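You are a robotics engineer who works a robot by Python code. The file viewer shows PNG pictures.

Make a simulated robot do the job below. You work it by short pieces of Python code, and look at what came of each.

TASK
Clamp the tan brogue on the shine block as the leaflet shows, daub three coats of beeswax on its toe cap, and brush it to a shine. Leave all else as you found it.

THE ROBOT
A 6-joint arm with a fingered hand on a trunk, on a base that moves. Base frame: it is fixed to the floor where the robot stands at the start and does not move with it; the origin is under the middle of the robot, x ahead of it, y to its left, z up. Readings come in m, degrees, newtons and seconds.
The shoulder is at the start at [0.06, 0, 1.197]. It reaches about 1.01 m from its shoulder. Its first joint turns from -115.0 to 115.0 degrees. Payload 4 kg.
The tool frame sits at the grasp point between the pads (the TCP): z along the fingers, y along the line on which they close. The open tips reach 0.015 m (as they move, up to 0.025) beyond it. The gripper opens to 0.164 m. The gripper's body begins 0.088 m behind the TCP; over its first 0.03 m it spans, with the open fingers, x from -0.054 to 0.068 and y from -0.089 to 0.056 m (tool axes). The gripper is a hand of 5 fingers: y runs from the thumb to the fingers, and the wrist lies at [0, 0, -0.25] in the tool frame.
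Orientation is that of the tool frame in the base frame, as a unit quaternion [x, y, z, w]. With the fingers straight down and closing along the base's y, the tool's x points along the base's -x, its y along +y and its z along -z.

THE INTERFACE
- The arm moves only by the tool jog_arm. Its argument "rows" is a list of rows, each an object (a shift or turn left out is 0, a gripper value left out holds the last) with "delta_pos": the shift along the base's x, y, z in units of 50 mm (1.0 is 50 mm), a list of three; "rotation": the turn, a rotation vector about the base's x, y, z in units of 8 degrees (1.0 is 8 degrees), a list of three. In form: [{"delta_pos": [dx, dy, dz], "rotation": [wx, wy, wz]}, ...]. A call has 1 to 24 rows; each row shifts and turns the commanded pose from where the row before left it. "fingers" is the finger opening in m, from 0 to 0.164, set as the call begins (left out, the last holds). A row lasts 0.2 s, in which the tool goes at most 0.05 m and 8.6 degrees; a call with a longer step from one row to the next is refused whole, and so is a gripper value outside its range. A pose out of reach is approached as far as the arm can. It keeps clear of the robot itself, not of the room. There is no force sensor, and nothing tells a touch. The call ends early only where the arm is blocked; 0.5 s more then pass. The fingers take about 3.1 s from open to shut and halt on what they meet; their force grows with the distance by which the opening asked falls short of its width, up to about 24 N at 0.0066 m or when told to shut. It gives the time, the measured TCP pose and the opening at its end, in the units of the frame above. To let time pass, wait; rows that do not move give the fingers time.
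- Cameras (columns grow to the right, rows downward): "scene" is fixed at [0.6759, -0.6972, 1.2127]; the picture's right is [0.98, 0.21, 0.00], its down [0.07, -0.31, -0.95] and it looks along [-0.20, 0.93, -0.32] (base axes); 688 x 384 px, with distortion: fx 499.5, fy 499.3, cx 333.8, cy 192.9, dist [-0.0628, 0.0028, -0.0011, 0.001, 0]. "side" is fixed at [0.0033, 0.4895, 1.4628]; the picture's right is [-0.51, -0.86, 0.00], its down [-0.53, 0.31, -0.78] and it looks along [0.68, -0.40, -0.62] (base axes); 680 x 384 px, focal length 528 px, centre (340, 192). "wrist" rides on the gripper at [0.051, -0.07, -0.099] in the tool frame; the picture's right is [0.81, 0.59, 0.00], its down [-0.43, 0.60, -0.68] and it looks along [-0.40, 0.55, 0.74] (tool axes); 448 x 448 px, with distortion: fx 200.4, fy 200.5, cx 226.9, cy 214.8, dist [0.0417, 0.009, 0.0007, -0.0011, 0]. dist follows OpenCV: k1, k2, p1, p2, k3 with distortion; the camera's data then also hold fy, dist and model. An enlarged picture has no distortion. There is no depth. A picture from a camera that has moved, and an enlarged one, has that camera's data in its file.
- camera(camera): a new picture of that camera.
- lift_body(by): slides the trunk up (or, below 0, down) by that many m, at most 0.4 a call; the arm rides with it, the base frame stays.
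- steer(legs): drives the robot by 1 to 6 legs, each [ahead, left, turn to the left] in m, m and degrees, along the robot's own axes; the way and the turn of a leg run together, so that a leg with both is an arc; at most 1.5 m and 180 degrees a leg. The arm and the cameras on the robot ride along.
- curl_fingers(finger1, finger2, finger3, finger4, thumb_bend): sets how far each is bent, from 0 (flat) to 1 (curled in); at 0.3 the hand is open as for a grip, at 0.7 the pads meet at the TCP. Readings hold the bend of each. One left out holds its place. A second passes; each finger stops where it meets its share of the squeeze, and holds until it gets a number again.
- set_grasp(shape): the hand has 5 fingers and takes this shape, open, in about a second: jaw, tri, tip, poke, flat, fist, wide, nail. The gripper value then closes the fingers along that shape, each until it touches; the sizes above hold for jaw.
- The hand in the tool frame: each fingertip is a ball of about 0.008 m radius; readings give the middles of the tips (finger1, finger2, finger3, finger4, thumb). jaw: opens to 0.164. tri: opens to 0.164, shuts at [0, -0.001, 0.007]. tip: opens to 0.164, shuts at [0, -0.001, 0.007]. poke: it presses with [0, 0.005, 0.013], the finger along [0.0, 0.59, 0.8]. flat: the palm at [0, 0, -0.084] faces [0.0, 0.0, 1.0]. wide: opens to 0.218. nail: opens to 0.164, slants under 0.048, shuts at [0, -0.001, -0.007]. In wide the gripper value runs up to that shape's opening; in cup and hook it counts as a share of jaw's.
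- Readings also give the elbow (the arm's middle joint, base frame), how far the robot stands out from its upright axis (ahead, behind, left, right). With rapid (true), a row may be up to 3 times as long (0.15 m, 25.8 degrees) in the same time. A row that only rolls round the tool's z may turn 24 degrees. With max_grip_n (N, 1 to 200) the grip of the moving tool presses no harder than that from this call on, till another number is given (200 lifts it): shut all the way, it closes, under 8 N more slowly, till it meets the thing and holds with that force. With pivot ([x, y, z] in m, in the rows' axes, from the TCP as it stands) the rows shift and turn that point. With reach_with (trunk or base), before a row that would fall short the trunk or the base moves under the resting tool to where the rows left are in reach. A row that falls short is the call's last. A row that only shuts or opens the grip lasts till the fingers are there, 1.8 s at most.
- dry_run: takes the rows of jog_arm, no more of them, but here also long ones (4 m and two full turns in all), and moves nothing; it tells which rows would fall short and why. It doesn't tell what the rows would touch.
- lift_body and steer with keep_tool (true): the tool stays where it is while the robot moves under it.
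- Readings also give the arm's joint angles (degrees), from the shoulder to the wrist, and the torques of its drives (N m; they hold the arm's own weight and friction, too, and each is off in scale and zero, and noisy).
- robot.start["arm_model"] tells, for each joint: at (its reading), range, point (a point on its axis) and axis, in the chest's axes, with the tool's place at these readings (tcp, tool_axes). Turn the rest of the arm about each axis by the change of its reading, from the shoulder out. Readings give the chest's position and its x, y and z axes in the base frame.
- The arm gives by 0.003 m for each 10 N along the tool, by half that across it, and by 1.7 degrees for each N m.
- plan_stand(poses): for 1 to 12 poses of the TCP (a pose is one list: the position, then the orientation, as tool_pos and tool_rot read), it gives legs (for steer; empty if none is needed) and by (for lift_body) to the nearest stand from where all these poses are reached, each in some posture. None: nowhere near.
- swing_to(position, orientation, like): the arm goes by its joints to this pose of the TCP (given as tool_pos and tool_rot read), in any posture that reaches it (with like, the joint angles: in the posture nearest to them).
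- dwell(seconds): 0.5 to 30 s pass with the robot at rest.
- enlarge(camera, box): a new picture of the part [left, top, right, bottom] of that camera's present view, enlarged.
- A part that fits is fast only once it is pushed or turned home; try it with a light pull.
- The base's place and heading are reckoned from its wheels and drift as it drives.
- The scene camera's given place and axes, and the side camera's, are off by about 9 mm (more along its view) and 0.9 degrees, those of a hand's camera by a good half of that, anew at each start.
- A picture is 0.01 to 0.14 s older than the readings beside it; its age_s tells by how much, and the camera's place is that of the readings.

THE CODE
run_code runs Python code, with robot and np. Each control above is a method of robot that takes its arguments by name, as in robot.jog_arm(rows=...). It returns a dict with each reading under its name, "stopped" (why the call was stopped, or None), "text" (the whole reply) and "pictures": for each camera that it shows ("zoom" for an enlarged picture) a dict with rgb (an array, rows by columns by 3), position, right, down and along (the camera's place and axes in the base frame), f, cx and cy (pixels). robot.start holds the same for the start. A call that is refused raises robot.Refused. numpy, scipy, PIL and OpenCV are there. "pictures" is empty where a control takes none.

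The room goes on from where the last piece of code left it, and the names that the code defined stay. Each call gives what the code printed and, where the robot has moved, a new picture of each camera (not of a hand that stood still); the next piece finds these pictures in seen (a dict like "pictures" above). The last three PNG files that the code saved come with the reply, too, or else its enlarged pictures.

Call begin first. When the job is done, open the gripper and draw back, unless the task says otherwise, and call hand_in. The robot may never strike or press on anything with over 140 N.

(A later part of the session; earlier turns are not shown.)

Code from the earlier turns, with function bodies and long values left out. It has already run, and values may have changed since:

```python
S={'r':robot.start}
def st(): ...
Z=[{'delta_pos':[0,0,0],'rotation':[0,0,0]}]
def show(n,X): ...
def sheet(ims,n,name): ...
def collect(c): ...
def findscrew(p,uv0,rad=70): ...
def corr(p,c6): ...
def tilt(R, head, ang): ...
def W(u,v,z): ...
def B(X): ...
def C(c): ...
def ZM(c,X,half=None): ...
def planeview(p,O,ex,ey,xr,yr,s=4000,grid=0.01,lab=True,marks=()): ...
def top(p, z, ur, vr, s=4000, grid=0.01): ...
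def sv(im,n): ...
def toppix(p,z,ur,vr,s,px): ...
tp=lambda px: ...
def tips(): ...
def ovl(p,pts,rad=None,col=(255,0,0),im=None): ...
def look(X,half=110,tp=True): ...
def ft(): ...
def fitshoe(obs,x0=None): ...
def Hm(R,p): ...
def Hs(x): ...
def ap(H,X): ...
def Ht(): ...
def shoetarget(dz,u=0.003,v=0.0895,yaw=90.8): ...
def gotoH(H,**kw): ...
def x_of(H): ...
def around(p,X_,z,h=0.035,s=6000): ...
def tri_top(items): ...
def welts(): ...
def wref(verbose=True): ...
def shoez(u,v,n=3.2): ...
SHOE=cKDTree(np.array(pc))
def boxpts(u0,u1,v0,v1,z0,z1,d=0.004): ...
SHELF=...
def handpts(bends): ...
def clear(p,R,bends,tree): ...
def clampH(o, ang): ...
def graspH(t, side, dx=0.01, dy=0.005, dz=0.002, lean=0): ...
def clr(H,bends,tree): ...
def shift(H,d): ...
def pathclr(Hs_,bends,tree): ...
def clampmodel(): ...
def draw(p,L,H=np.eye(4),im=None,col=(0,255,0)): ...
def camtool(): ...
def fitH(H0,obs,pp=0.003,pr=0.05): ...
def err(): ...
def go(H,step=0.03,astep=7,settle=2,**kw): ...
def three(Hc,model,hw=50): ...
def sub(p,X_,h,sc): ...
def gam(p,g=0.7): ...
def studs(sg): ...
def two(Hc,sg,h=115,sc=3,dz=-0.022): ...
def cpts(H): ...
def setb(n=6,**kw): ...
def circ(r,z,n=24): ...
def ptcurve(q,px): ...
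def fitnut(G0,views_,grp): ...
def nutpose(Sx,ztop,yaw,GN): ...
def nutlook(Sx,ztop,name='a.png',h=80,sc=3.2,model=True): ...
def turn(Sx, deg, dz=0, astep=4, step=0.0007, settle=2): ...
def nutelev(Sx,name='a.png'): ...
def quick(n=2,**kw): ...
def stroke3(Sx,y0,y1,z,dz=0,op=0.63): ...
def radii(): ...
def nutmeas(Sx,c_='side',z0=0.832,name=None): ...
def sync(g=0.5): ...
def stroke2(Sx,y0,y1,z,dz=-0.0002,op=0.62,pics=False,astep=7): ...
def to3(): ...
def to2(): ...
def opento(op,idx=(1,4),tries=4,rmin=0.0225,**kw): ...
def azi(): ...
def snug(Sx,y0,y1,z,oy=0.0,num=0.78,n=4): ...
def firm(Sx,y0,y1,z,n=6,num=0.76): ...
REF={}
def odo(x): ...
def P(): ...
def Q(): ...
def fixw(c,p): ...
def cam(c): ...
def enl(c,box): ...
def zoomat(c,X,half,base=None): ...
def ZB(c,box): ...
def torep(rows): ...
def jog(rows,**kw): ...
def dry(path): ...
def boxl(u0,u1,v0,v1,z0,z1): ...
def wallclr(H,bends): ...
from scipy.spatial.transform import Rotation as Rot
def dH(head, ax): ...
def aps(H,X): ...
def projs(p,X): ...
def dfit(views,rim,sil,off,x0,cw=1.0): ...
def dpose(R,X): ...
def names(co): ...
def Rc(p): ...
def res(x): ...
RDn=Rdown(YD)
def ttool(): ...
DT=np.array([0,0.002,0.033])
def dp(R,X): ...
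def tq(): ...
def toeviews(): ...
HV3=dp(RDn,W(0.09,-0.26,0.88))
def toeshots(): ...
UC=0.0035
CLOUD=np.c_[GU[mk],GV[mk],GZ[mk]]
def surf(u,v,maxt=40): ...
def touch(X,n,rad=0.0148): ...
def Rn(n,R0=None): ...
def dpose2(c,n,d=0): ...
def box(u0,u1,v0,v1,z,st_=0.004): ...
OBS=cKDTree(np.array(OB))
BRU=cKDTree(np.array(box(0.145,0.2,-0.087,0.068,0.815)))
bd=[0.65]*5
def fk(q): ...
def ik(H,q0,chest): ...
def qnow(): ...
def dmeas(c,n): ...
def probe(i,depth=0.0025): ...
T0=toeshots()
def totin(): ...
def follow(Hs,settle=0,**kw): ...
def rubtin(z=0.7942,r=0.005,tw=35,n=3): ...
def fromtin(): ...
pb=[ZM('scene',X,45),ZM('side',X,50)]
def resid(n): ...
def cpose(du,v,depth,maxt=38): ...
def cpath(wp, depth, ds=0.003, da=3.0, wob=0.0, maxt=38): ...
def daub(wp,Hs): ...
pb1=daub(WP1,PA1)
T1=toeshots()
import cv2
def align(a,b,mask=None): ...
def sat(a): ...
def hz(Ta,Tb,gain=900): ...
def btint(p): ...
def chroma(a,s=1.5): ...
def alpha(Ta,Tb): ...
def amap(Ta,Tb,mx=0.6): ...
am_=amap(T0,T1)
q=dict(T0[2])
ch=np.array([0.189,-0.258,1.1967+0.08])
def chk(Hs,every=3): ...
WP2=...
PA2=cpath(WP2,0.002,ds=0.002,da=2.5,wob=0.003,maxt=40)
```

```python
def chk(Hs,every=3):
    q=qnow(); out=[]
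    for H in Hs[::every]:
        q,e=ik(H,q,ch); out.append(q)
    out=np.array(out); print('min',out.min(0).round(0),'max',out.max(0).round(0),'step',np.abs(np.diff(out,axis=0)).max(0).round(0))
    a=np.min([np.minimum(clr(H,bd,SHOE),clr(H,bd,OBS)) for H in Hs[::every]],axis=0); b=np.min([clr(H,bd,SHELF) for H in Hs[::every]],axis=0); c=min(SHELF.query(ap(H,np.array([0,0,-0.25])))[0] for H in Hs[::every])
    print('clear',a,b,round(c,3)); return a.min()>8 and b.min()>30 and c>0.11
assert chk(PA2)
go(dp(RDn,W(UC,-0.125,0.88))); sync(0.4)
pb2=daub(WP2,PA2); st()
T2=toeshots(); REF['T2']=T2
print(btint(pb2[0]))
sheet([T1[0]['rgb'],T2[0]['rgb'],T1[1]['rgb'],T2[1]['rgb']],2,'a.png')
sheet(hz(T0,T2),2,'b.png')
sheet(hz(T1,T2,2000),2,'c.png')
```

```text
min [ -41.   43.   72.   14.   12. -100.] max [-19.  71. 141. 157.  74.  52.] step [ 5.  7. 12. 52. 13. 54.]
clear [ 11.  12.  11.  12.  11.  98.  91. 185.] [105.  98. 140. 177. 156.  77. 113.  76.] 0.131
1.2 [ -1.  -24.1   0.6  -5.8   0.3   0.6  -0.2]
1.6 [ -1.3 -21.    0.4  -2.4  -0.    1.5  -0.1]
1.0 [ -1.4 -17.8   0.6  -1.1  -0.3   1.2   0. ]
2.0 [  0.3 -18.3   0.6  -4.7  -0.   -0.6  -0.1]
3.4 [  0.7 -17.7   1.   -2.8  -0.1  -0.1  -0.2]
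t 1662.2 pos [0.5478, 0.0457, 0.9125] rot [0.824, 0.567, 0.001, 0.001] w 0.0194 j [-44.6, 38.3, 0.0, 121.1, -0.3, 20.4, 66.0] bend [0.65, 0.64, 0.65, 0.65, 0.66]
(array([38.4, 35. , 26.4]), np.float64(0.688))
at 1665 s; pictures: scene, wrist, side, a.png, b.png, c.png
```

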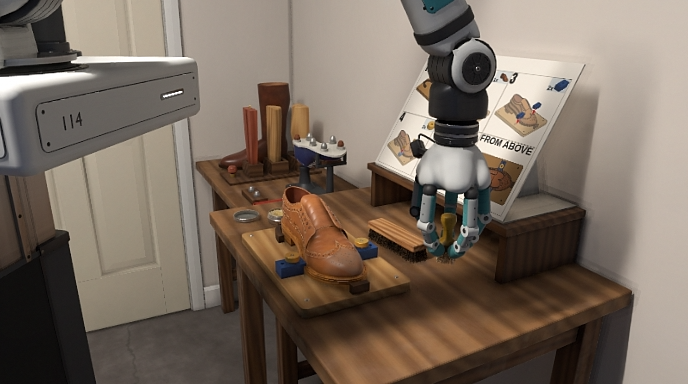

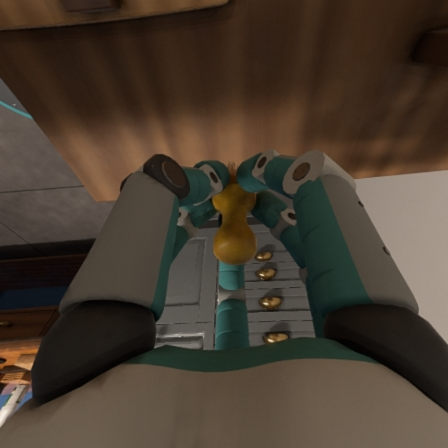

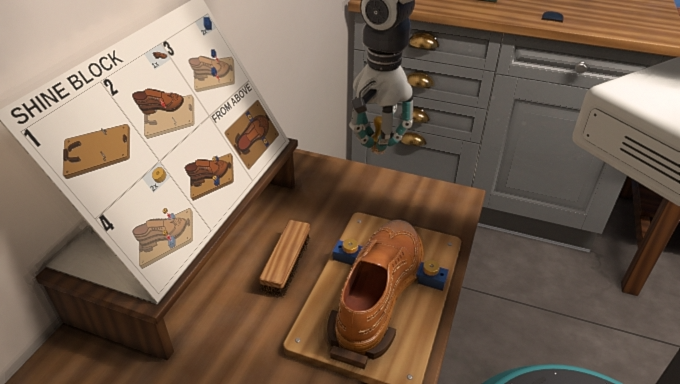

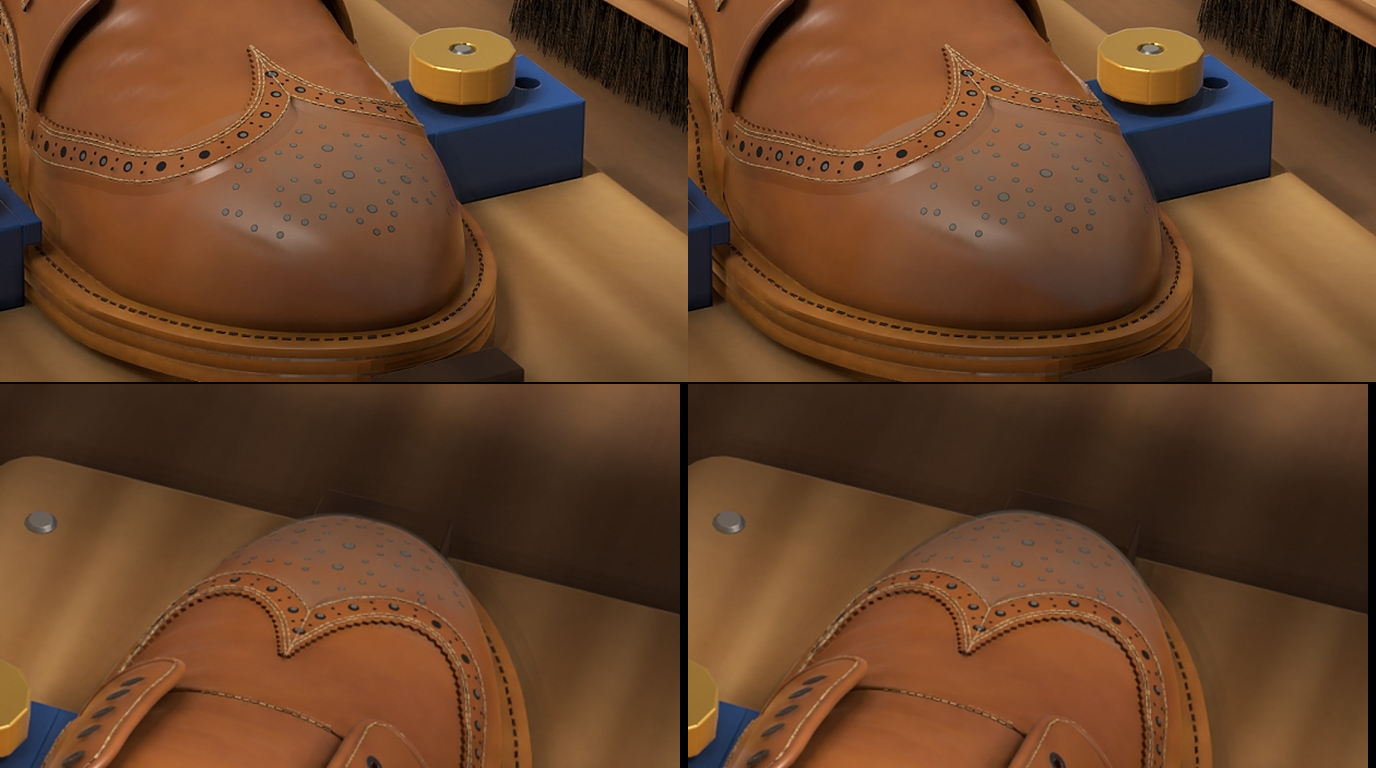

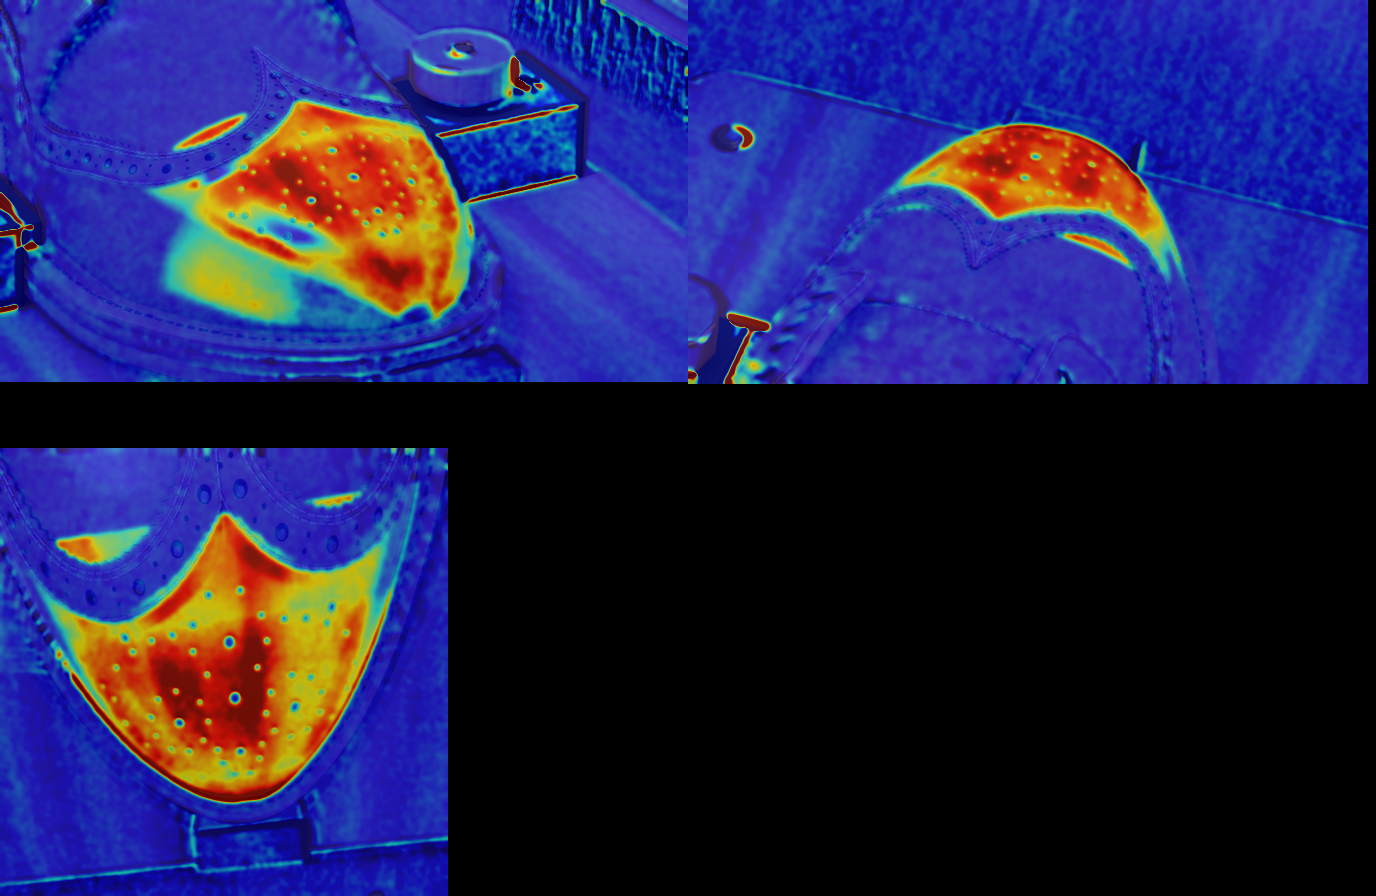

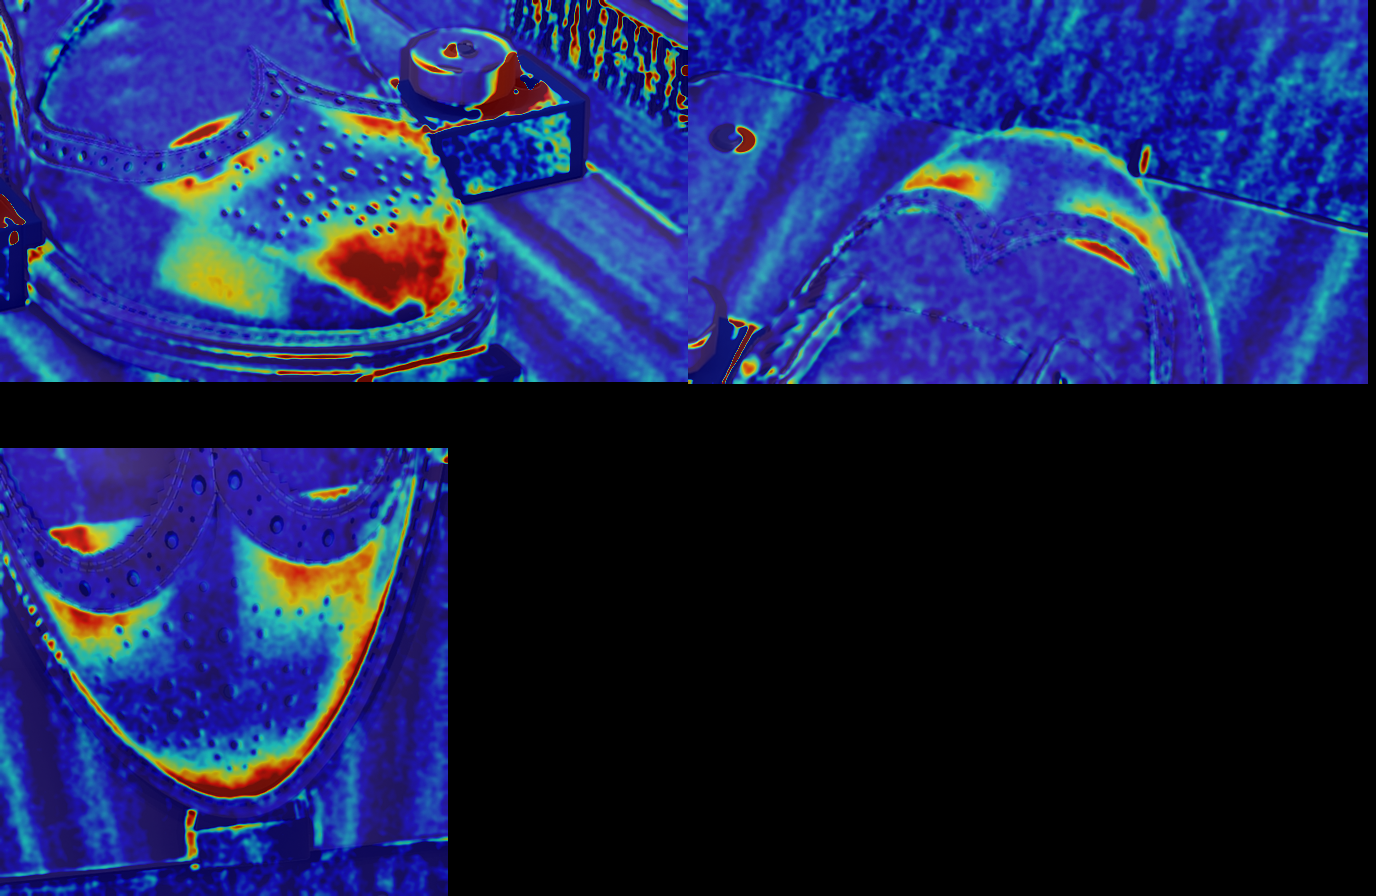

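```python
def nvec(t,az):  # az: 0 = toward toe (-v), +90 = +u
    t=np.radians(t); a=np.radians(az); return np.array([np.sin(t)*np.sin(a),-np.sin(t)*np.cos(a),np.cos(t)])
FRONT=CLOUD[CLOUD[:,1]<-0.094]
def supp(n,tol=0.0006):
    h=FRONT@n; m=h>h.max()-tol; X=FRONT[m].mean(0); return touch(X,n)
for up in [0.08,0.17,0.25]:
    print('up',up); c_=np.array([0.189,-0.258,1.1967+up])
    for t in [50,58]:
        q=np.array([-20,57,109,58,46,-12.])
        for azs in [[0,25,45,60,70],[0,-25,-45,-60,-70]]:
            q=np.array([-20,57,109,58,46,-12.])
            for az in azs:
                n=nvec(t,az); c=supp(n); H=dpose2(c,n); q,e=ik(H,q,c_)
                ex='' if up>0.1 else (c.round(3),int(np.minimum(clr(H,bd,SHOE),clr(H,bd,OBS)).min()),int(clr(H,bd,BRU).min()),int(clr(H,bd,SHELF).min()),round(SHELF.query(ap(H,np.array([0,0,-0.25])))[0],3))
                print(t,az,q.round(0),round(e,1),ex)
```

```text
up 0.08
50 0 [-13.  66. 100.  55.  57. -15.] 0.0 (array([ 0.004, -0.155,  0.817]), 14, 141, 182, 0.295)
50 25 [-19.  72.  83.  35.  69.  14.] 0.0 (array([ 0.007, -0.155,  0.817]), 13, 120, 130, 0.214)
50 45 [-28.  75.  70.  26.  80.  34.] 0.0 (array([ 0.024, -0.124,  0.833]), 18, 81, 81, 0.145)
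50 60 [-34.  80.  60.  19.  88.  46.] 0.0 (array([ 0.031, -0.113,  0.834]), 18, 59, 39, 0.094)
50 70 [-38.  83.  53.  15.  92.  53.] 0.0 (array([ 0.037, -0.1  ,  0.835]), 18, 50, 21, 0.076)
50 0 [-13.  66. 100.  55.  57. -15.] 0.0 (array([ 0.004, -0.155,  0.817]), 14, 141, 182, 0.295)
50 -25 [-10.  63. 116.  84.  50. -53.] 0.0 (array([ 0.001, -0.155,  0.816]), 11, 157, 209, 0.368)
50 -45 [-15.  60. 132. 119.  55. -89.] 0.0 (array([-0.018, -0.126,  0.833]), 17, 168, 242, 0.433)
50 -60 [ -24.   63.  140.  144.   67. -107.] 0.0 (array([-0.027, -0.111,  0.834]), 16, 177, 259, 0.474)
50 -70 [ -36.   64.  142.  162.   75. -111.] 0.0 (array([-0.032, -0.1  ,  0.835]), 15, 182, 268, 0.494)
58 0 [-11.  72.  94.  55.  66. -16.] 0.0 (array([ 0.004, -0.155,  0.817]), 13, 144, 183, 0.296)
58 25 [-18.  78.  75.  36.  79.  14.] 0.0 (array([ 0.008, -0.155,  0.816]), 12, 119, 124, 0.205)
58 45 [-27.  83.  59.  27.  91.  34.] 0.0 (array([ 0.024, -0.127,  0.831]), 19, 75, 54, 0.12)
58 60 [-33.  90.  45.  20. 100.  47.] 0.0 (array([ 0.032, -0.115,  0.832]), 18, 49, 8, 0.063)
58 70 [-38.  95.  34.  16. 107.  55.] 0.0 (array([ 0.038, -0.101,  0.833]), 18, 38, -17, 0.038)
58 0 [-11.  72.  94.  55.  66. -16.] 0.0 (array([ 0.004, -0.155,  0.817]), 13, 144, 183, 0.296)
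58 -25 [ -6.  68. 111.  82.  58. -55.] 0.0 (array([ 0.   , -0.155,  0.816]), 10, 159, 212, 0.377)
58 -45 [ -9.  67. 129. 113.  63. -92.] 0.0 (array([-0.017, -0.128,  0.831]), 17, 171, 246, 0.443)
58 -60 [ -19.   70.  137.  138.   77. -111.] 0.0 (array([-0.028, -0.112,  0.832]), 16, 181, 265, 0.486)
58 -70 [ -33.   73.  140.  158.   88. -114.] 0.0 (array([-0.033, -0.101,  0.833]), 16, 186, 275, 0.509)
up 0.17
50 0 [-13.  80.  88.  56.  56. -17.] 0.0 
50 25 [-19.  86.  70.  36.  68.  13.] 0.0 
50 45 [-28.  90.  56.  26.  80.  34.] 0.0 
50 60 [-34.  96.  43.  19.  89.  46.] 0.0 
50 70 [-38. 101.  32.  15.  96.  54.] 0.0 
50 0 [-13.  80.  88.  56.  56. -17.] 0.0 
50 -25 [-10.  78. 104.  87.  50. -57.] 0.0 
50 -45 [-15.  76. 120. 121.  57. -93.] 0.0 
50 -60 [ -24.   79.  127.  145.   70. -109.] 0.0 
50 -70 [ -36.   81.  129.  162.   78. -111.] 0.0 
58 0 [-11.  86.  81.  55.  65. -17.] 0.0 
58 25 [-18.  93.  59.  36.  79.  14.] 0.0 
58 45 [-27. 100.  40.  27.  93.  35.] 0.0 
58 60 [-33. 114.  12.  21. 108.  50.] 3.6 
58 70 [-37. 112.  12.  17. 108.  56.] 10.8 
58 0 [-11.  86.  81.  55.  65. -17.] 0.0 
58 -25 [ -6.  83.  99.  83.  58. -57.] 0.0 
58 -45 [ -9.  82. 116. 114.  64. -94.] 0.0 
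58 -60 [ -19.   85.  123.  138.   78. -112.] 0.0 
58 -70 [ -33.   88.  125.  158.   88. -114.] 0.0 
up 0.25
50 0 [-13.  94.  74.  56.  56. -17.] 0.0 
50 25 [-19. 100.  53.  35.  70.  14.] 0.0 
50 45 [-28. 107.  34.  26.  84.  36.] 0.0 
50 60 [-34. 117.  12.  19.  96.  49.] 5.9 
50 70 [-38. 116.  12.  15.  96.  55.] 12.1 
50 0 [-13.  94.  74.  56.  56. -17.] 0.0 
50 -25 [-10.  91.  91.  87.  50. -57.] 0.0 
50 -45 [-15.  89. 107. 121.  57. -93.] 0.0 
50 -60 [ -24.   92.  114.  145.   70. -109.] 0.0 
50 -70 [ -36.   93.  116.  162.   77. -111.] 0.0 
58 0 [-11. 100.  65.  54.  66. -15.] 0.0 
58 25 [-18. 111.  35.  36.  84.  18.] 0.0 
58 45 [-27. 120.  12.  28.  97.  39.] 10.1 
58 60 [-33. 118.  12.  21.  98.  49.] 22.7 
58 70 [-37. 117.  12.  16.  98.  55.] 28.8 
58 0 [-11. 100.  65.  54.  66. -15.] 0.0 
58 -25 [ -6.  96.  84.  82.  58. -55.] 0.0 
58 -45 [ -9.  95. 102. 114.  64. -93.] 0.0 
58 -60 [ -19.   98.  109.  138.   77. -111.] 0.0 
58 -70 [ -33.  100.  111.  158.   87. -113.] 0.0
at 1665 s; pictures: none, as the robot has not moved
```

```python
CLOUD=CLOUD[CLOUD[:,1]>-0.1405]; FRONT=CLOUD[CLOUD[:,1]<-0.094]
def supp(n,tol=0.0015):
    h=FRONT@n; w=np.exp((h-h.max())/0.0005); X=(FRONT*w[:,None]).sum(0)/w.sum(); return X
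def fpose(t,az,s,depth,back=0.0):
    n=nvec(t,az); X=supp(n); dn=nvec(t+90,az); X=X+dn*s
    if back: 
        b=np.array([0,1.,0]); b-=n*(b@n); b[2]=0; X=X+b/np.linalg.norm(b)*back
    c=touch(X,n); return dpose2(c,n,resid(n)-depth)
def fpath(wp,depth,per=2.0,wob=0.004):
    Hs=[]
    for a,b in zip(wp[:-1],wp[1:]):
        a=np.array(a,float);b=np.array(b,float)
        ang=np.degrees(np.arccos(np.clip(nvec(*a[:2])@nvec(*b[:2]),-1,1)))
        n=max(2,int(np.ceil(max(ang/per,np.abs(b[2:]-a[2:]).max()/0.0015))))
        for k in range(1,n+1):
            q=a+(b-a)*k/n; Hs.append(fpose(q[0],q[1],q[2],depth,q[3]))
    N=len(Hs)
    for k in range(N):
        r=wob*min(1,(k+1)/3,(N-1-k)/3); a=2*np.pi*k/6
        Hs[k]=Hs[k]@Hm(Rot.identity(),[r*np.cos(a),r*np.sin(a),0])
    return Hs
def fdaub(wp,Hs):
    a=wp[0]; b=wp[-1]
    go(fpose(a[0],a[1],a[2],-0.012,a[3]),step=0.02,astep=5); go(fpose(a[0],a[1],a[2],-0.003,a[3]),step=0.004,settle=0); go(fpose(a[0],a[1],a[2],0.002,a[3]),step=0.002)
    for i in range(0,len(Hs),12):
        for c_,m_,t_ in follow(Hs[i:i+12]): print((-(m_[:3,3]-c_[:3,3])@c_[:3,2]*1000).round(1),end=' ')
    print()
    go(fpose(b[0],b[1],b[2],-0.014,b[3]),step=0.004,settle=0)
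    go(dp(RDn,W(UC,-0.125,0.88))); sync(0.4); go(dp(RDn,W(UC,-0.125,0.88)))
FWn=[(30,0,0,0),(48,0,0.002,0),(48,-25,0.003,0),(48,-50,0.004,0),(46,-66,0.005,0.004),(48,-50,0.004,0),(48,-25,0.003,0),(48,0,0.002,0),(30,0,0,0)]
FPn=fpath(FWn,0.002); print(len(FPn))
for a in FWn: print(a,B(ap(fpose(a[0],a[1],a[2],0,a[3]),DT)).round(4))
assert chk(FPn)
go(dp(RDn,W(UC,-0.125,0.88))); sync(0.4)
fdaub(FWn,FPn); st()
T3=toeshots(); REF['T3']=T3
sheet([T2[0]['rgb'],T3[0]['rgb'],hz(T0,T3)[0],hz(T2,T3,2000)[0]],2,'a.png')
```

```text
72
(30, 0, 0, 0) [ 0.0028 -0.1274  0.8351]
(48, 0, 0.002, 0) [ 0.003  -0.1322  0.8294]
(48, -25, 0.003, 0) [-0.0113 -0.1299  0.8289]
(48, -50, 0.004, 0) [-0.0204 -0.1209  0.8287]
(46, -66, 0.005, 0.004) [-0.0316 -0.1     0.8305]
(48, -50, 0.004, 0) [-0.0204 -0.1209  0.8287]
(48, -25, 0.003, 0) [-0.0113 -0.1299  0.8289]
(48, 0, 0.002, 0) [ 0.003  -0.1322  0.8294]
(30, 0, 0, 0) [ 0.0028 -0.1274  0.8351]
min [ -31.   53.  104.   57.   38. -106.] max [-13.  63. 141. 153.  65.  -8.] step [ 9.  4.  6. 15.  6. 14.]
clear [ 11.  10.   9.  13.  11.  80. 115. 167.] [193. 180. 229. 244. 234. 183. 226. 221.] 0.292
1.2 0.5 0.2 1.7 3.1 1.6 
t 1694.2 pos [0.5477, 0.0451, 0.9122] rot [0.822, 0.57, 0.001, 0.001] w 0.02 j [-44.5, 38.3, 0.0, 121.1, -0.2, 20.5, 65.3] bend [0.65, 0.64, 0.65, 0.66, 0.66]
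at 1697 s; pictures: scene, wrist, side, a.png
```

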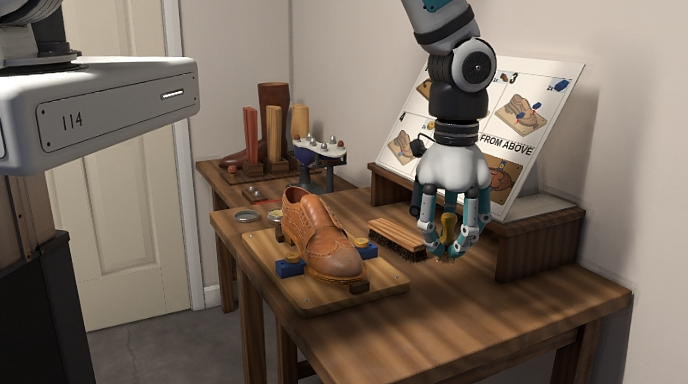

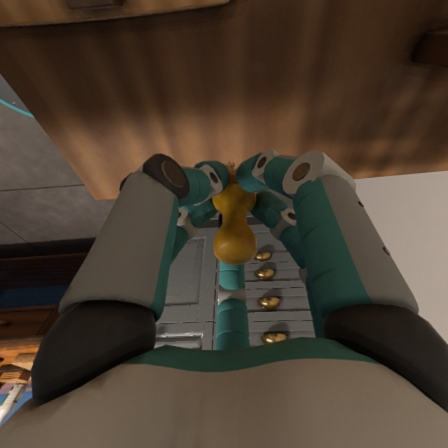

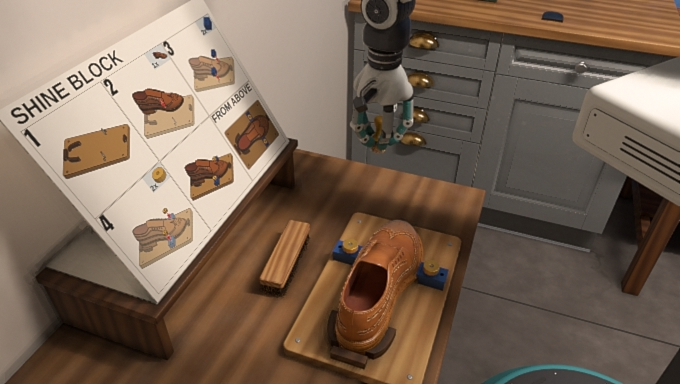

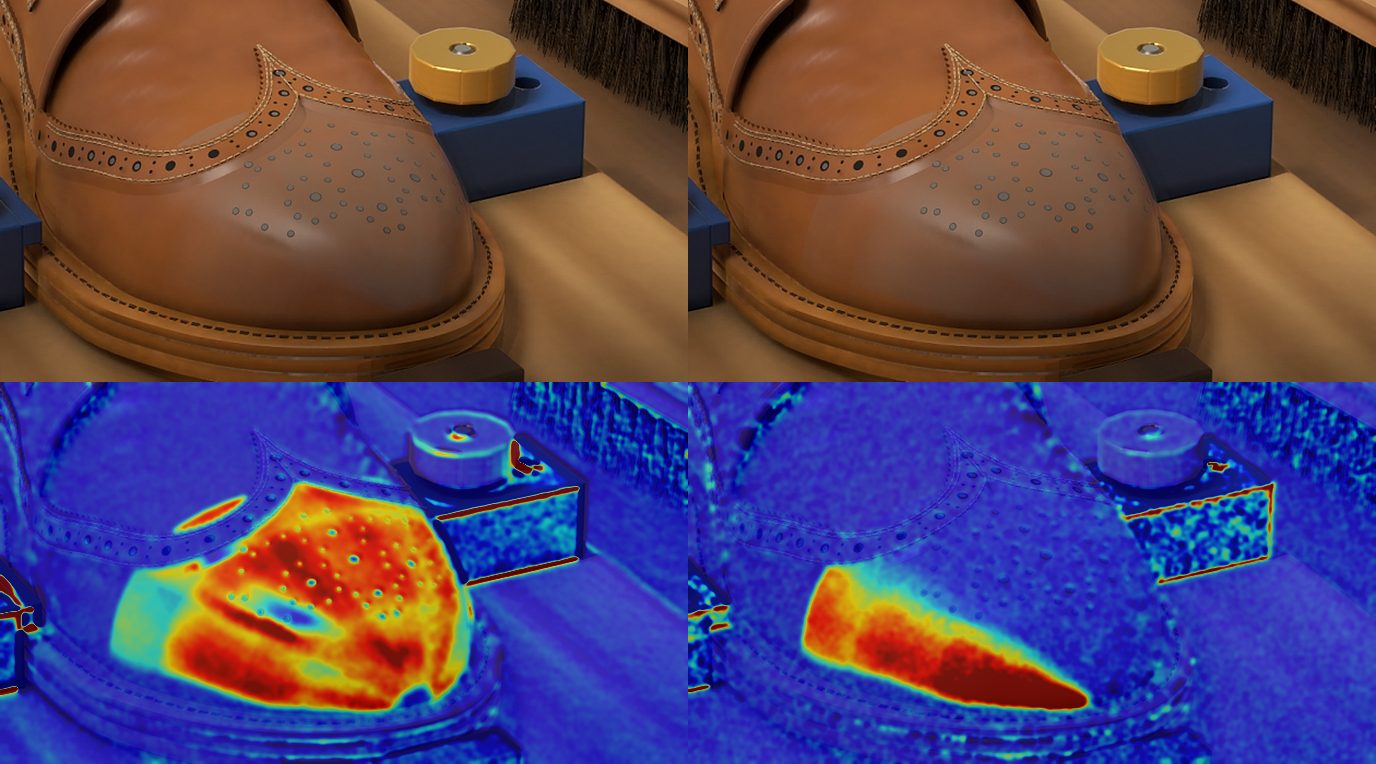

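```python
FWn2=[(36,-60,0,0),(42,-68,0.006,0.003),(42,-68,0.012,0.004),(42,-68,0.012,0.008),(42,-68,0.012,0.002),(42,-68,0.012,0.008),(42,-68,0.012,0.002),(42,-68,0.012,0.008),(42,-68,0.006,0.003),(36,-60,0,0)]
FPn2=fpath(FWn2,0.002); print(len(FPn2))
for a in FWn2[:5]: print(a,B(ap(fpose(a[0],a[1],a[2],0,a[3]),DT)).round(4))
ok=chk(FPn2,2); print(ok)
if ok:
    go(dp(RDn,W(UC,-0.125,0.88))); sync(0.4)
    fdaub(FWn2,FPn2); st()
    T4=toeshots(); REF['T4']=T4
    sheet([T3[0]['rgb'],T4[0]['rgb'],hz(T0,T4)[0],hz(T3,T4,2000)[0]],2,'a.png')
```

```text
35
(36, -60, 0, 0) [-0.0237 -0.1054  0.8356]
(42, -68, 0.006, 0.003) [-0.0322 -0.0994  0.8311]
(42, -68, 0.012, 0.004) [-0.0366 -0.1001  0.8272]
(42, -68, 0.012, 0.008) [-0.0376 -0.0963  0.8276]
(42, -68, 0.012, 0.002) [-0.036 -0.102  0.827]
min [-39.  51. 140. -28. -63.  72.] max [-34.  59. 143. -17. -46.  81.] step [3. 4. 1. 6. 8. 5.]
clear [ 10.  10.  12.  14.  11.  92. 109. 179.] [257. 246. 269. 284. 277. 290. 328. 366.] 0.444
True
OFF [3.3 0.4 2.5] [-0.9  1.2 -0.2]
OFF [3.3 0.4 0.8] [-0.9  1.2 -0.1]
OFF [ 0.1 -0.4  2.7] [-0.8  1.1 -0.3]
1.9 1.7 2.8 
OFF [-17.    4.2 -12.6] [  6.1 -10.9  -0.1]
OFF [-16.4   2.4 -14. ] [  6.1 -10.4  -0.1]
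t 1718.0 pos [0.5334, 0.0358, 0.8989] rot [0.819, 0.565, 0.086, -0.06] w 0.0196 j [-41.7, 37.3, 0.0, 131.0, 80.5, 5.6, -17.3] bend [0.65, 0.64, 0.65, 0.66, 0.66]
OFF [-17.8   2.2 -12. ] [ 5.8 -9.8 -0. ]
OFF [-14.8   2.2 -13. ] [  5.5 -10.1  -0. ]
at 1721 s; pictures: scene, wrist, side, a.png
```

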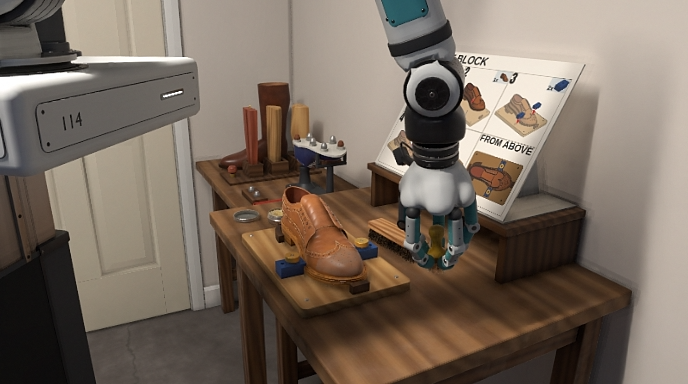

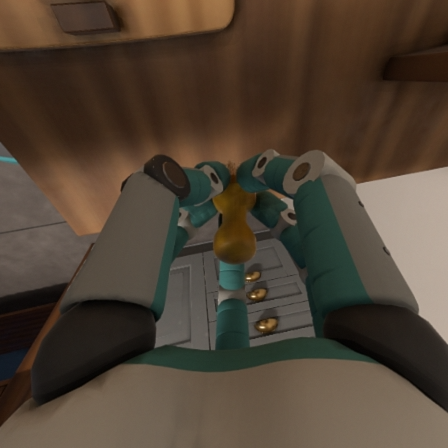

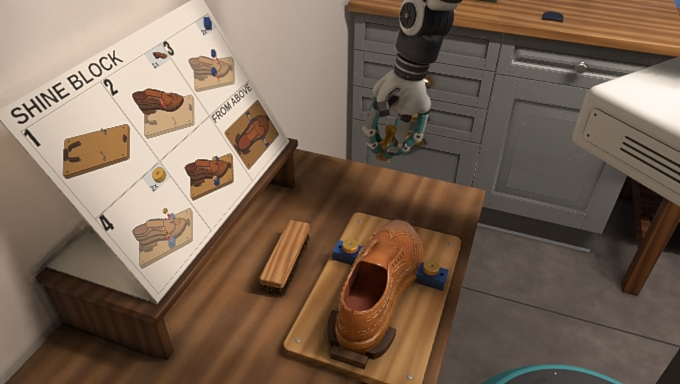

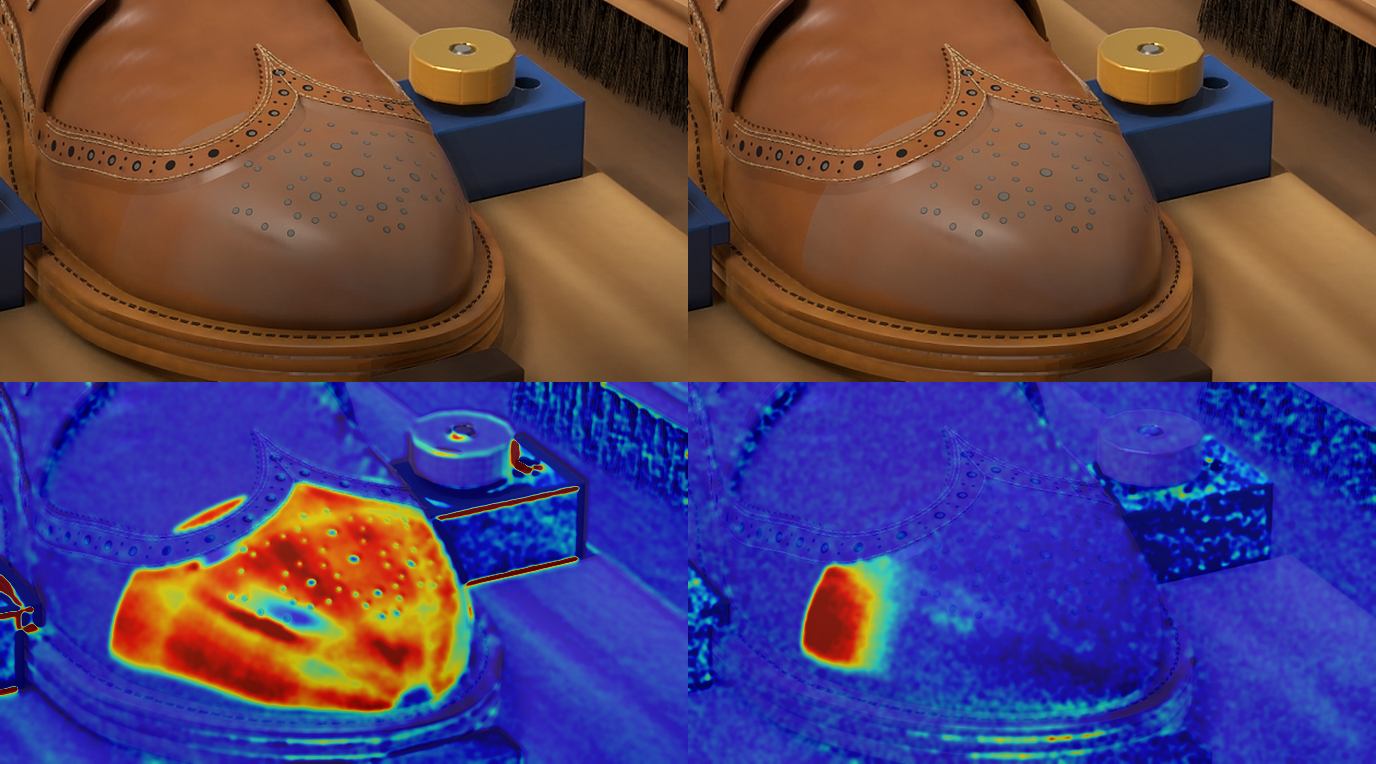

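```python
print(err()); sync(1.0); go(HV3); print(err()); sync(0.5); go(HV3); print(err()); st()
FWp=[(30,0,0,0),(48,0,0.002,0),(48,25,0.004,0),(46,45,0.007,0),(42,62,0.011,0.002),(41,68,0.012,0.004),(41,68,0.012,0.008),(41,68,0.012,0.002),(41,68,0.012,0.008),(41,68,0.012,0.002),(41,68,0.012,0.008),(42,62,0.011,0.002),(46,45,0.007,0),(48,25,0.004,0),(48,0,0.002,0),(30,0,0,0)]
FPp=fpath(FWp,0.002); print(len(FPp))
for a in FWp[:8]: print(a,B(ap(fpose(a[0],a[1],a[2],0,a[3]),DT)).round(4))
print(chk(FPp,2), np.min([clr(H,bd,BRU) for H in FPp[::3]],axis=0))
```

```text
(array([-14.7606,   2.162 , -13.0076]), array([  5.5047, -10.1174,  -0.0346]))
(array([-1.0485,  0.7521, -0.6076]), array([ 0.2471,  0.2098, -0.1068]))
(array([-1.9423,  0.4502,  0.5924]), array([ 0.2471,  0.2098, -0.1068]))
t 1723.8 pos [0.6983, -0.0061, 0.9135] rot [0.823, 0.568, -0.002, -0.002] w 0.0191 j [-28.5, 46.0, 0.0, 103.5, 0.6, 30.6, 48.8] bend [0.65, 0.64, 0.65, 0.66, 0.66]
96
(30, 0, 0, 0) [ 0.0028 -0.1274  0.8351]
(48, 0, 0.002, 0) [ 0.003  -0.1322  0.8294]
(48, 25, 0.004, 0) [ 0.017  -0.1302  0.8276]
(46, 45, 0.007, 0) [ 0.0254 -0.1243  0.8261]
(42, 62, 0.011, 0.002) [ 0.037  -0.1087  0.826 ]
(41, 68, 0.012, 0.004) [ 0.0408 -0.1007  0.8266]
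(41, 68, 0.012, 0.008) [ 0.0418 -0.0969  0.827 ]
(41, 68, 0.012, 0.002) [ 0.0403 -0.1026  0.8264]
min [-39.  53.  65.  14.  37. -15.] max [-17.  76. 113.  58.  79.  52.] step [3. 3. 5. 5. 4. 8.]
clear [ 12.  13.   8.  10.  11.  86. 109. 173.] [ 89.  83. 123. 159. 138.  58.  93.  53.] 0.108
False [ 49.  45.  87.  99.  89.  76. 109. 157.]
at 1724 s; pictures: scene, wrist, side
```

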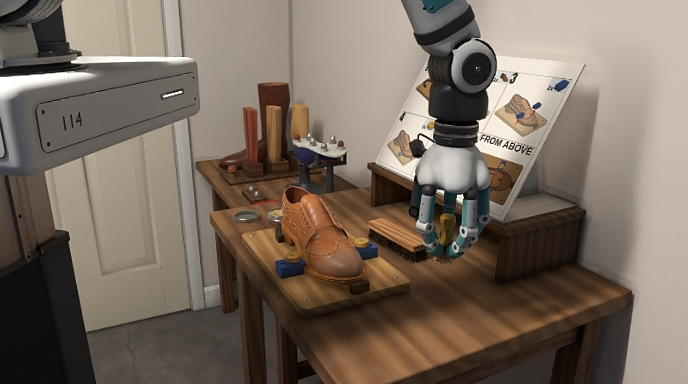

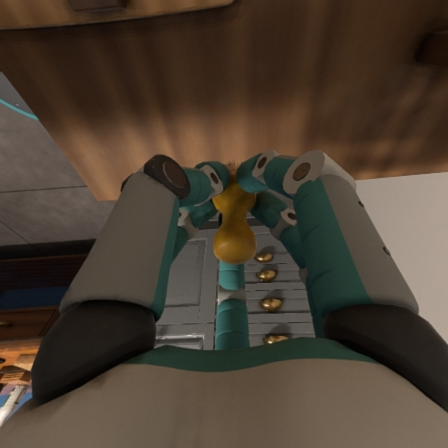

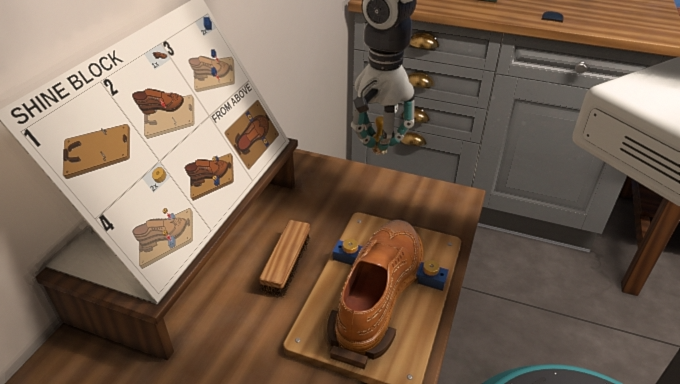

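```python
def follow(Hs,settle=0,**kw):
    rows=[]; A=S['cmd'].copy()
    for H in Hs:
        rv_=Rot.from_matrix(H[:3,:3]@A[:3,:3].T).as_rotvec(degrees=True); d_=H[:3,3]-A[:3,3]
        assert np.linalg.norm(rv_)<8.5 and np.linalg.norm(d_)<0.049,(rv_,d_)
        rows.append({'delta_pos':list(d_/0.05),'rotation':list(rv_/8)}); A=H
    rows+=Z*settle
    out=[]
    for i in range(0,len(rows),24):
        jog(rows[i:i+24],**kw); out.append((S['cmd'].copy(),Ht(),tq()))
        e=err()
        if S['r']['stopped'] or np.linalg.norm(e[0])>9 or np.linalg.norm(e[1])>2.5:
            print('STOP',S['r']['stopped'],e,S['r']['text'][:400]); raise RuntimeError('off path')
    return out
def gos(H,**kw):
    go(H,**kw); e=err()
    if np.linalg.norm(e[0])>7 or np.linalg.norm(e[1])>2:
        print('fell short',e,S['r']['text'][:300]); sync(1.0); raise RuntimeError('short')
HOVER=dp(RDn,W(UC,-0.125,0.88))
FLK=W(0.028,-0.112,0.829)
def flankview():
    H=dp(Rn(nvec(40,55)),W(0.05,-0.20,0.862))
    gos(dp(Rn(nvec(20,40)),W(0.03,-0.18,0.88))); gos(H); p=ZM('wrist',FLK,62); gos(dp(Rn(nvec(20,40)),W(0.03,-0.18,0.88)))
    return p
H=dp(Rn(nvec(40,55)),W(0.05,-0.20,0.862)); print(chk([H,H],1))
F0=flankview(); sv(gam(F0,0.7)['rgb'],'a.png')
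```

```text
min [-26.  70.  70.  14.  79.  40.] max [-26.  70.  70.  14.  79.  40.] step [0. 0. 0. 0. 0. 0.]
clear [ 81.  80.  91.  90.  87. 158. 181. 246.] [106.  93. 144. 179. 160.  86. 126. 110.] 0.169
True
OFF [-4.  -1.1  2.6] [-0.   0.1  0. ]
at 1729 s; pictures: scene, wrist, side, a.png
```

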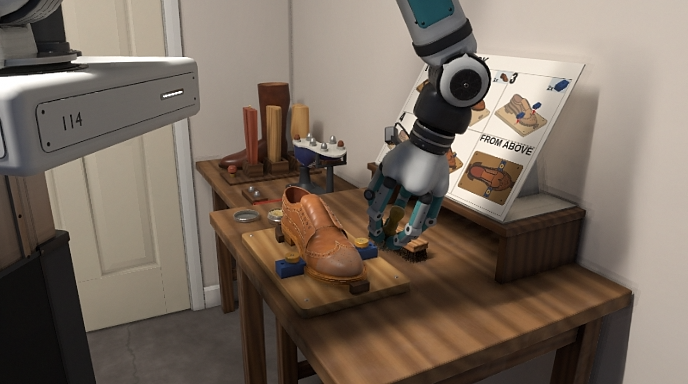

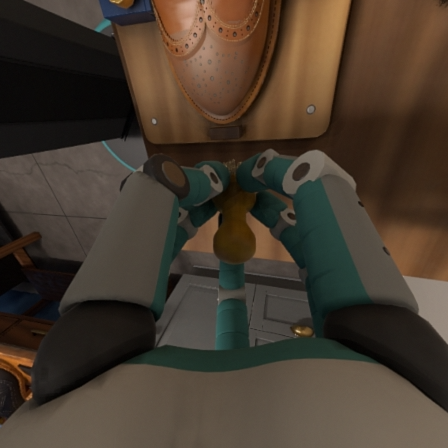

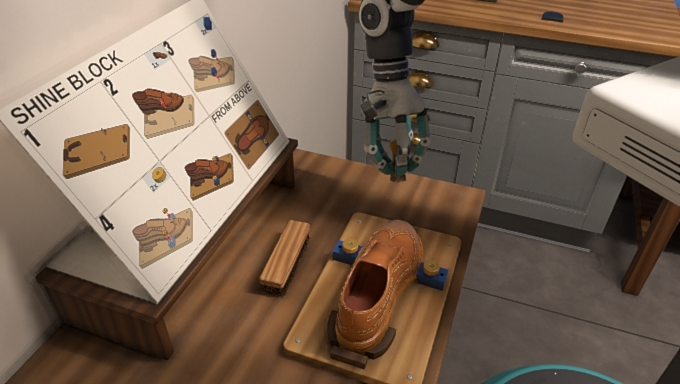

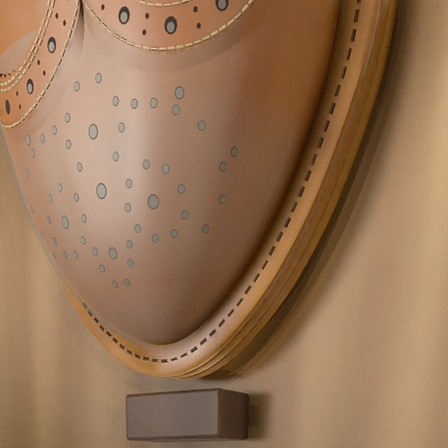

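```python
print(err()); sync(0.5); gos(HOVER); print(err()); sync(0.4); gos(HOVER); print(err())
FWp=[(30,0,0,0),(48,0,0.002,0),(48,25,0.004,0),(45,45,0.008,0),(41,62,0.011,0.002),(40,68,0.012,0.004),(40,68,0.012,0.008),(40,68,0.012,0.002),(40,68,0.012,0.008),(40,68,0.012,0.002),(40,68,0.012,0.008),(41,62,0.011,0.002),(45,45,0.008,0),(48,25,0.004,0),(48,0,0.002,0),(30,0,0,0)]
FPp=fpath(FWp,0.002)
def fdaub(wp,Hs):
    a=wp[0]; b=wp[-1]
    gos(fpose(a[0],a[1],a[2],-0.012,a[3]),step=0.02,astep=5); go(fpose(a[0],a[1],a[2],-0.003,a[3]),step=0.004,settle=0); go(fpose(a[0],a[1],a[2],0.002,a[3]),step=0.002)
    for i in range(0,len(Hs),12):
        for c_,m_,t_ in follow(Hs[i:i+12]): print((-(m_[:3,3]-c_[:3,3])@c_[:3,2]*1000).round(1),end=' ')
    print()
    go(fpose(b[0],b[1],b[2],-0.014,b[3]),step=0.004,settle=0)
    gos(HOVER,astep=5); sync(0.4); gos(HOVER)
fdaub(FWp,FPp); st()
def flankview():
    H=dp(Rn(nvec(38,55)),W(0.05,-0.19,0.865))
    gos(dp(Rn(nvec(20,40)),W(0.03,-0.18,0.88))); gos(H,astep=5); print(err()); p=ZM('wrist',FLK,70); gos(dp(Rn(nvec(20,40)),W(0.03,-0.18,0.88)))
    return p
F1=flankview()
def satimg(p,lo=0.2,hi=0.6):
    return np.ascontiguousarray(cv2.applyColorMap(np.clip((sat(p['rgb'])-lo)/(hi-lo)*255,0,255).astype(np.uint8),cv2.COLORMAP_TURBO)[...,::-1])
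sheet([gam(F0,0.8)['rgb'],gam(F1,0.8)['rgb'],satimg(F0),satimg(F1)],2,'a.png')
```

```text
(array([-4.0129, -1.1385,  2.6089]), array([-0.0484,  0.1122,  0.0069]))
(array([ 1.2637,  0.1502, -0.1076]), array([ 0.2098, -0.2471, -0.1068]))
(array([-0.2983,  0.1373, -0.4076]), array([ 0.2098, -0.2471, -0.1068]))
4.1 1.5 3.0 1.3 1.3 1.4 4.3 1.3 
t 1763.9 pos [0.547, 0.0444, 0.9143] rot [0.822, 0.569, -0.002, -0.002] w 0.0198 j [-44.3, 38.2, 0.0, 121.2, 0.8, 20.6, 64.3] bend [0.65, 0.64, 0.65, 0.65, 0.66]
(array([ 0.4838, -0.3182,  0.2721]), array([-0.0115, -0.28  ,  0.2148]))
at 1769 s; pictures: scene, wrist, side, a.png
```

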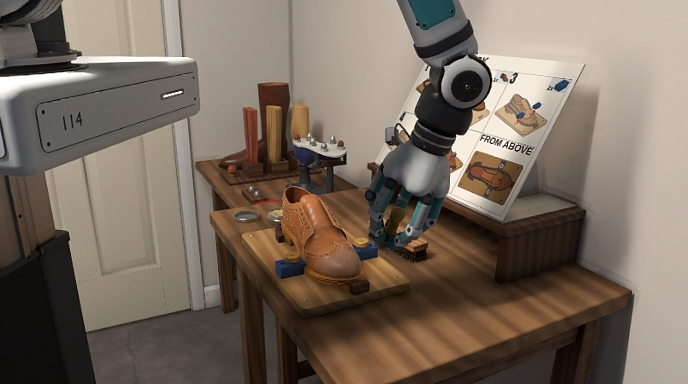

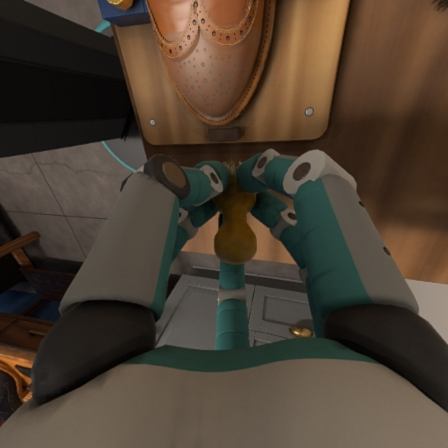

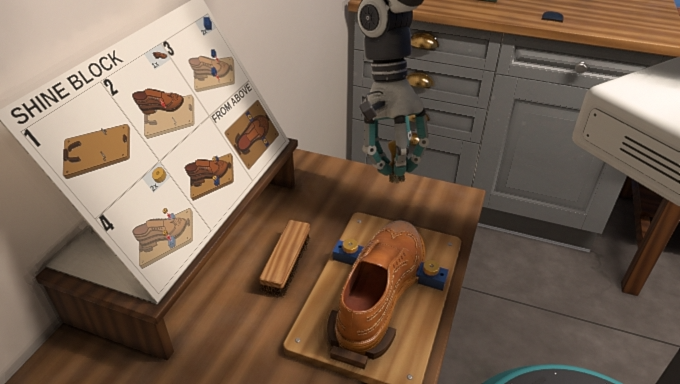

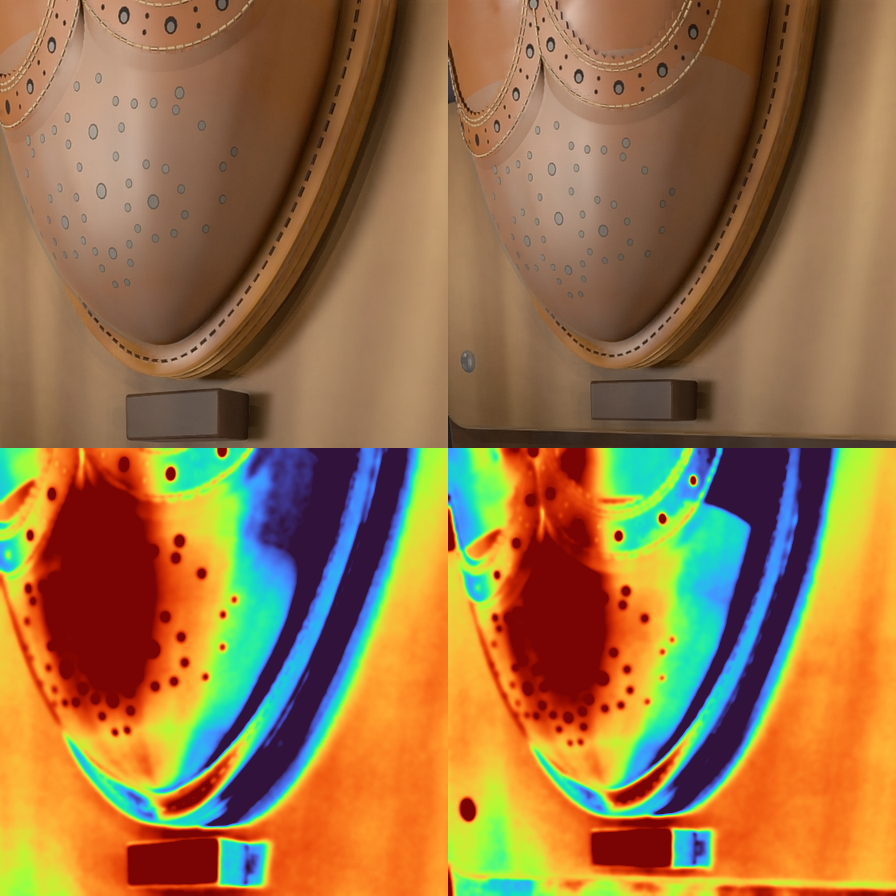

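```python
sync(0.4); gos(HOVER); sync(0.4); gos(HOVER)
def bristles():
    X=ap(HOVER,np.array([0,0,0.008])); return [ZM('scene',X,45),ZM('side',X,50)]
pb3=bristles(); print(btint(pb[0]),btint(pb3[0]))
FWp2=[(25,40,0,0),(38,62,0.004,0.002),(40,68,0.012,0.004),(40,68,0.013,0.009),(40,68,0.013,0.002),(40,68,0.013,0.009),(40,68,0.013,0.002),(41,62,0.012,0.002),(45,45,0.009,0),(48,25,0.005,0),(30,10,0,0)]
FPp2=fpath(FWp2,0.0025); print(len(FPp2))
fdaub(FWp2,FPp2)
pb4=bristles(); print(btint(pb4[0]))
F2=flankview()
m=np.zeros((448,448),np.float32); m[30:350,30:330]=1
b2,_=align(F1['rgb'],F2['rgb'],m); d=sat(b2)-sat(F1['rgb'])
dm=np.ascontiguousarray(cv2.applyColorMap(np.clip(d*2000+40,0,255).astype(np.uint8),cv2.COLORMAP_JET)[...,::-1])
sheet([gam(F1,0.8)['rgb'],gam(F2,0.8)['rgb'],dm],3,'a.png')
sheet([gam(p,0.7)['rgb'] for p in pb+pb4],2,'b.png')
```

```text
(array([38.2, 35. , 26. ]), np.float64(0.681)) (array([36.6, 33.8, 25.5]), np.float64(0.696))
63
1.6 3.0 1.9 2.7 2.9 3.0 
(array([34.9, 33.1, 25.5]), np.float64(0.73))
(array([-0.0652, -0.5148,  1.1721]), array([-0.0548, -0.007 ,  0.0127]))
at 1801 s; pictures: scene, wrist, side, a.png, b.png
```

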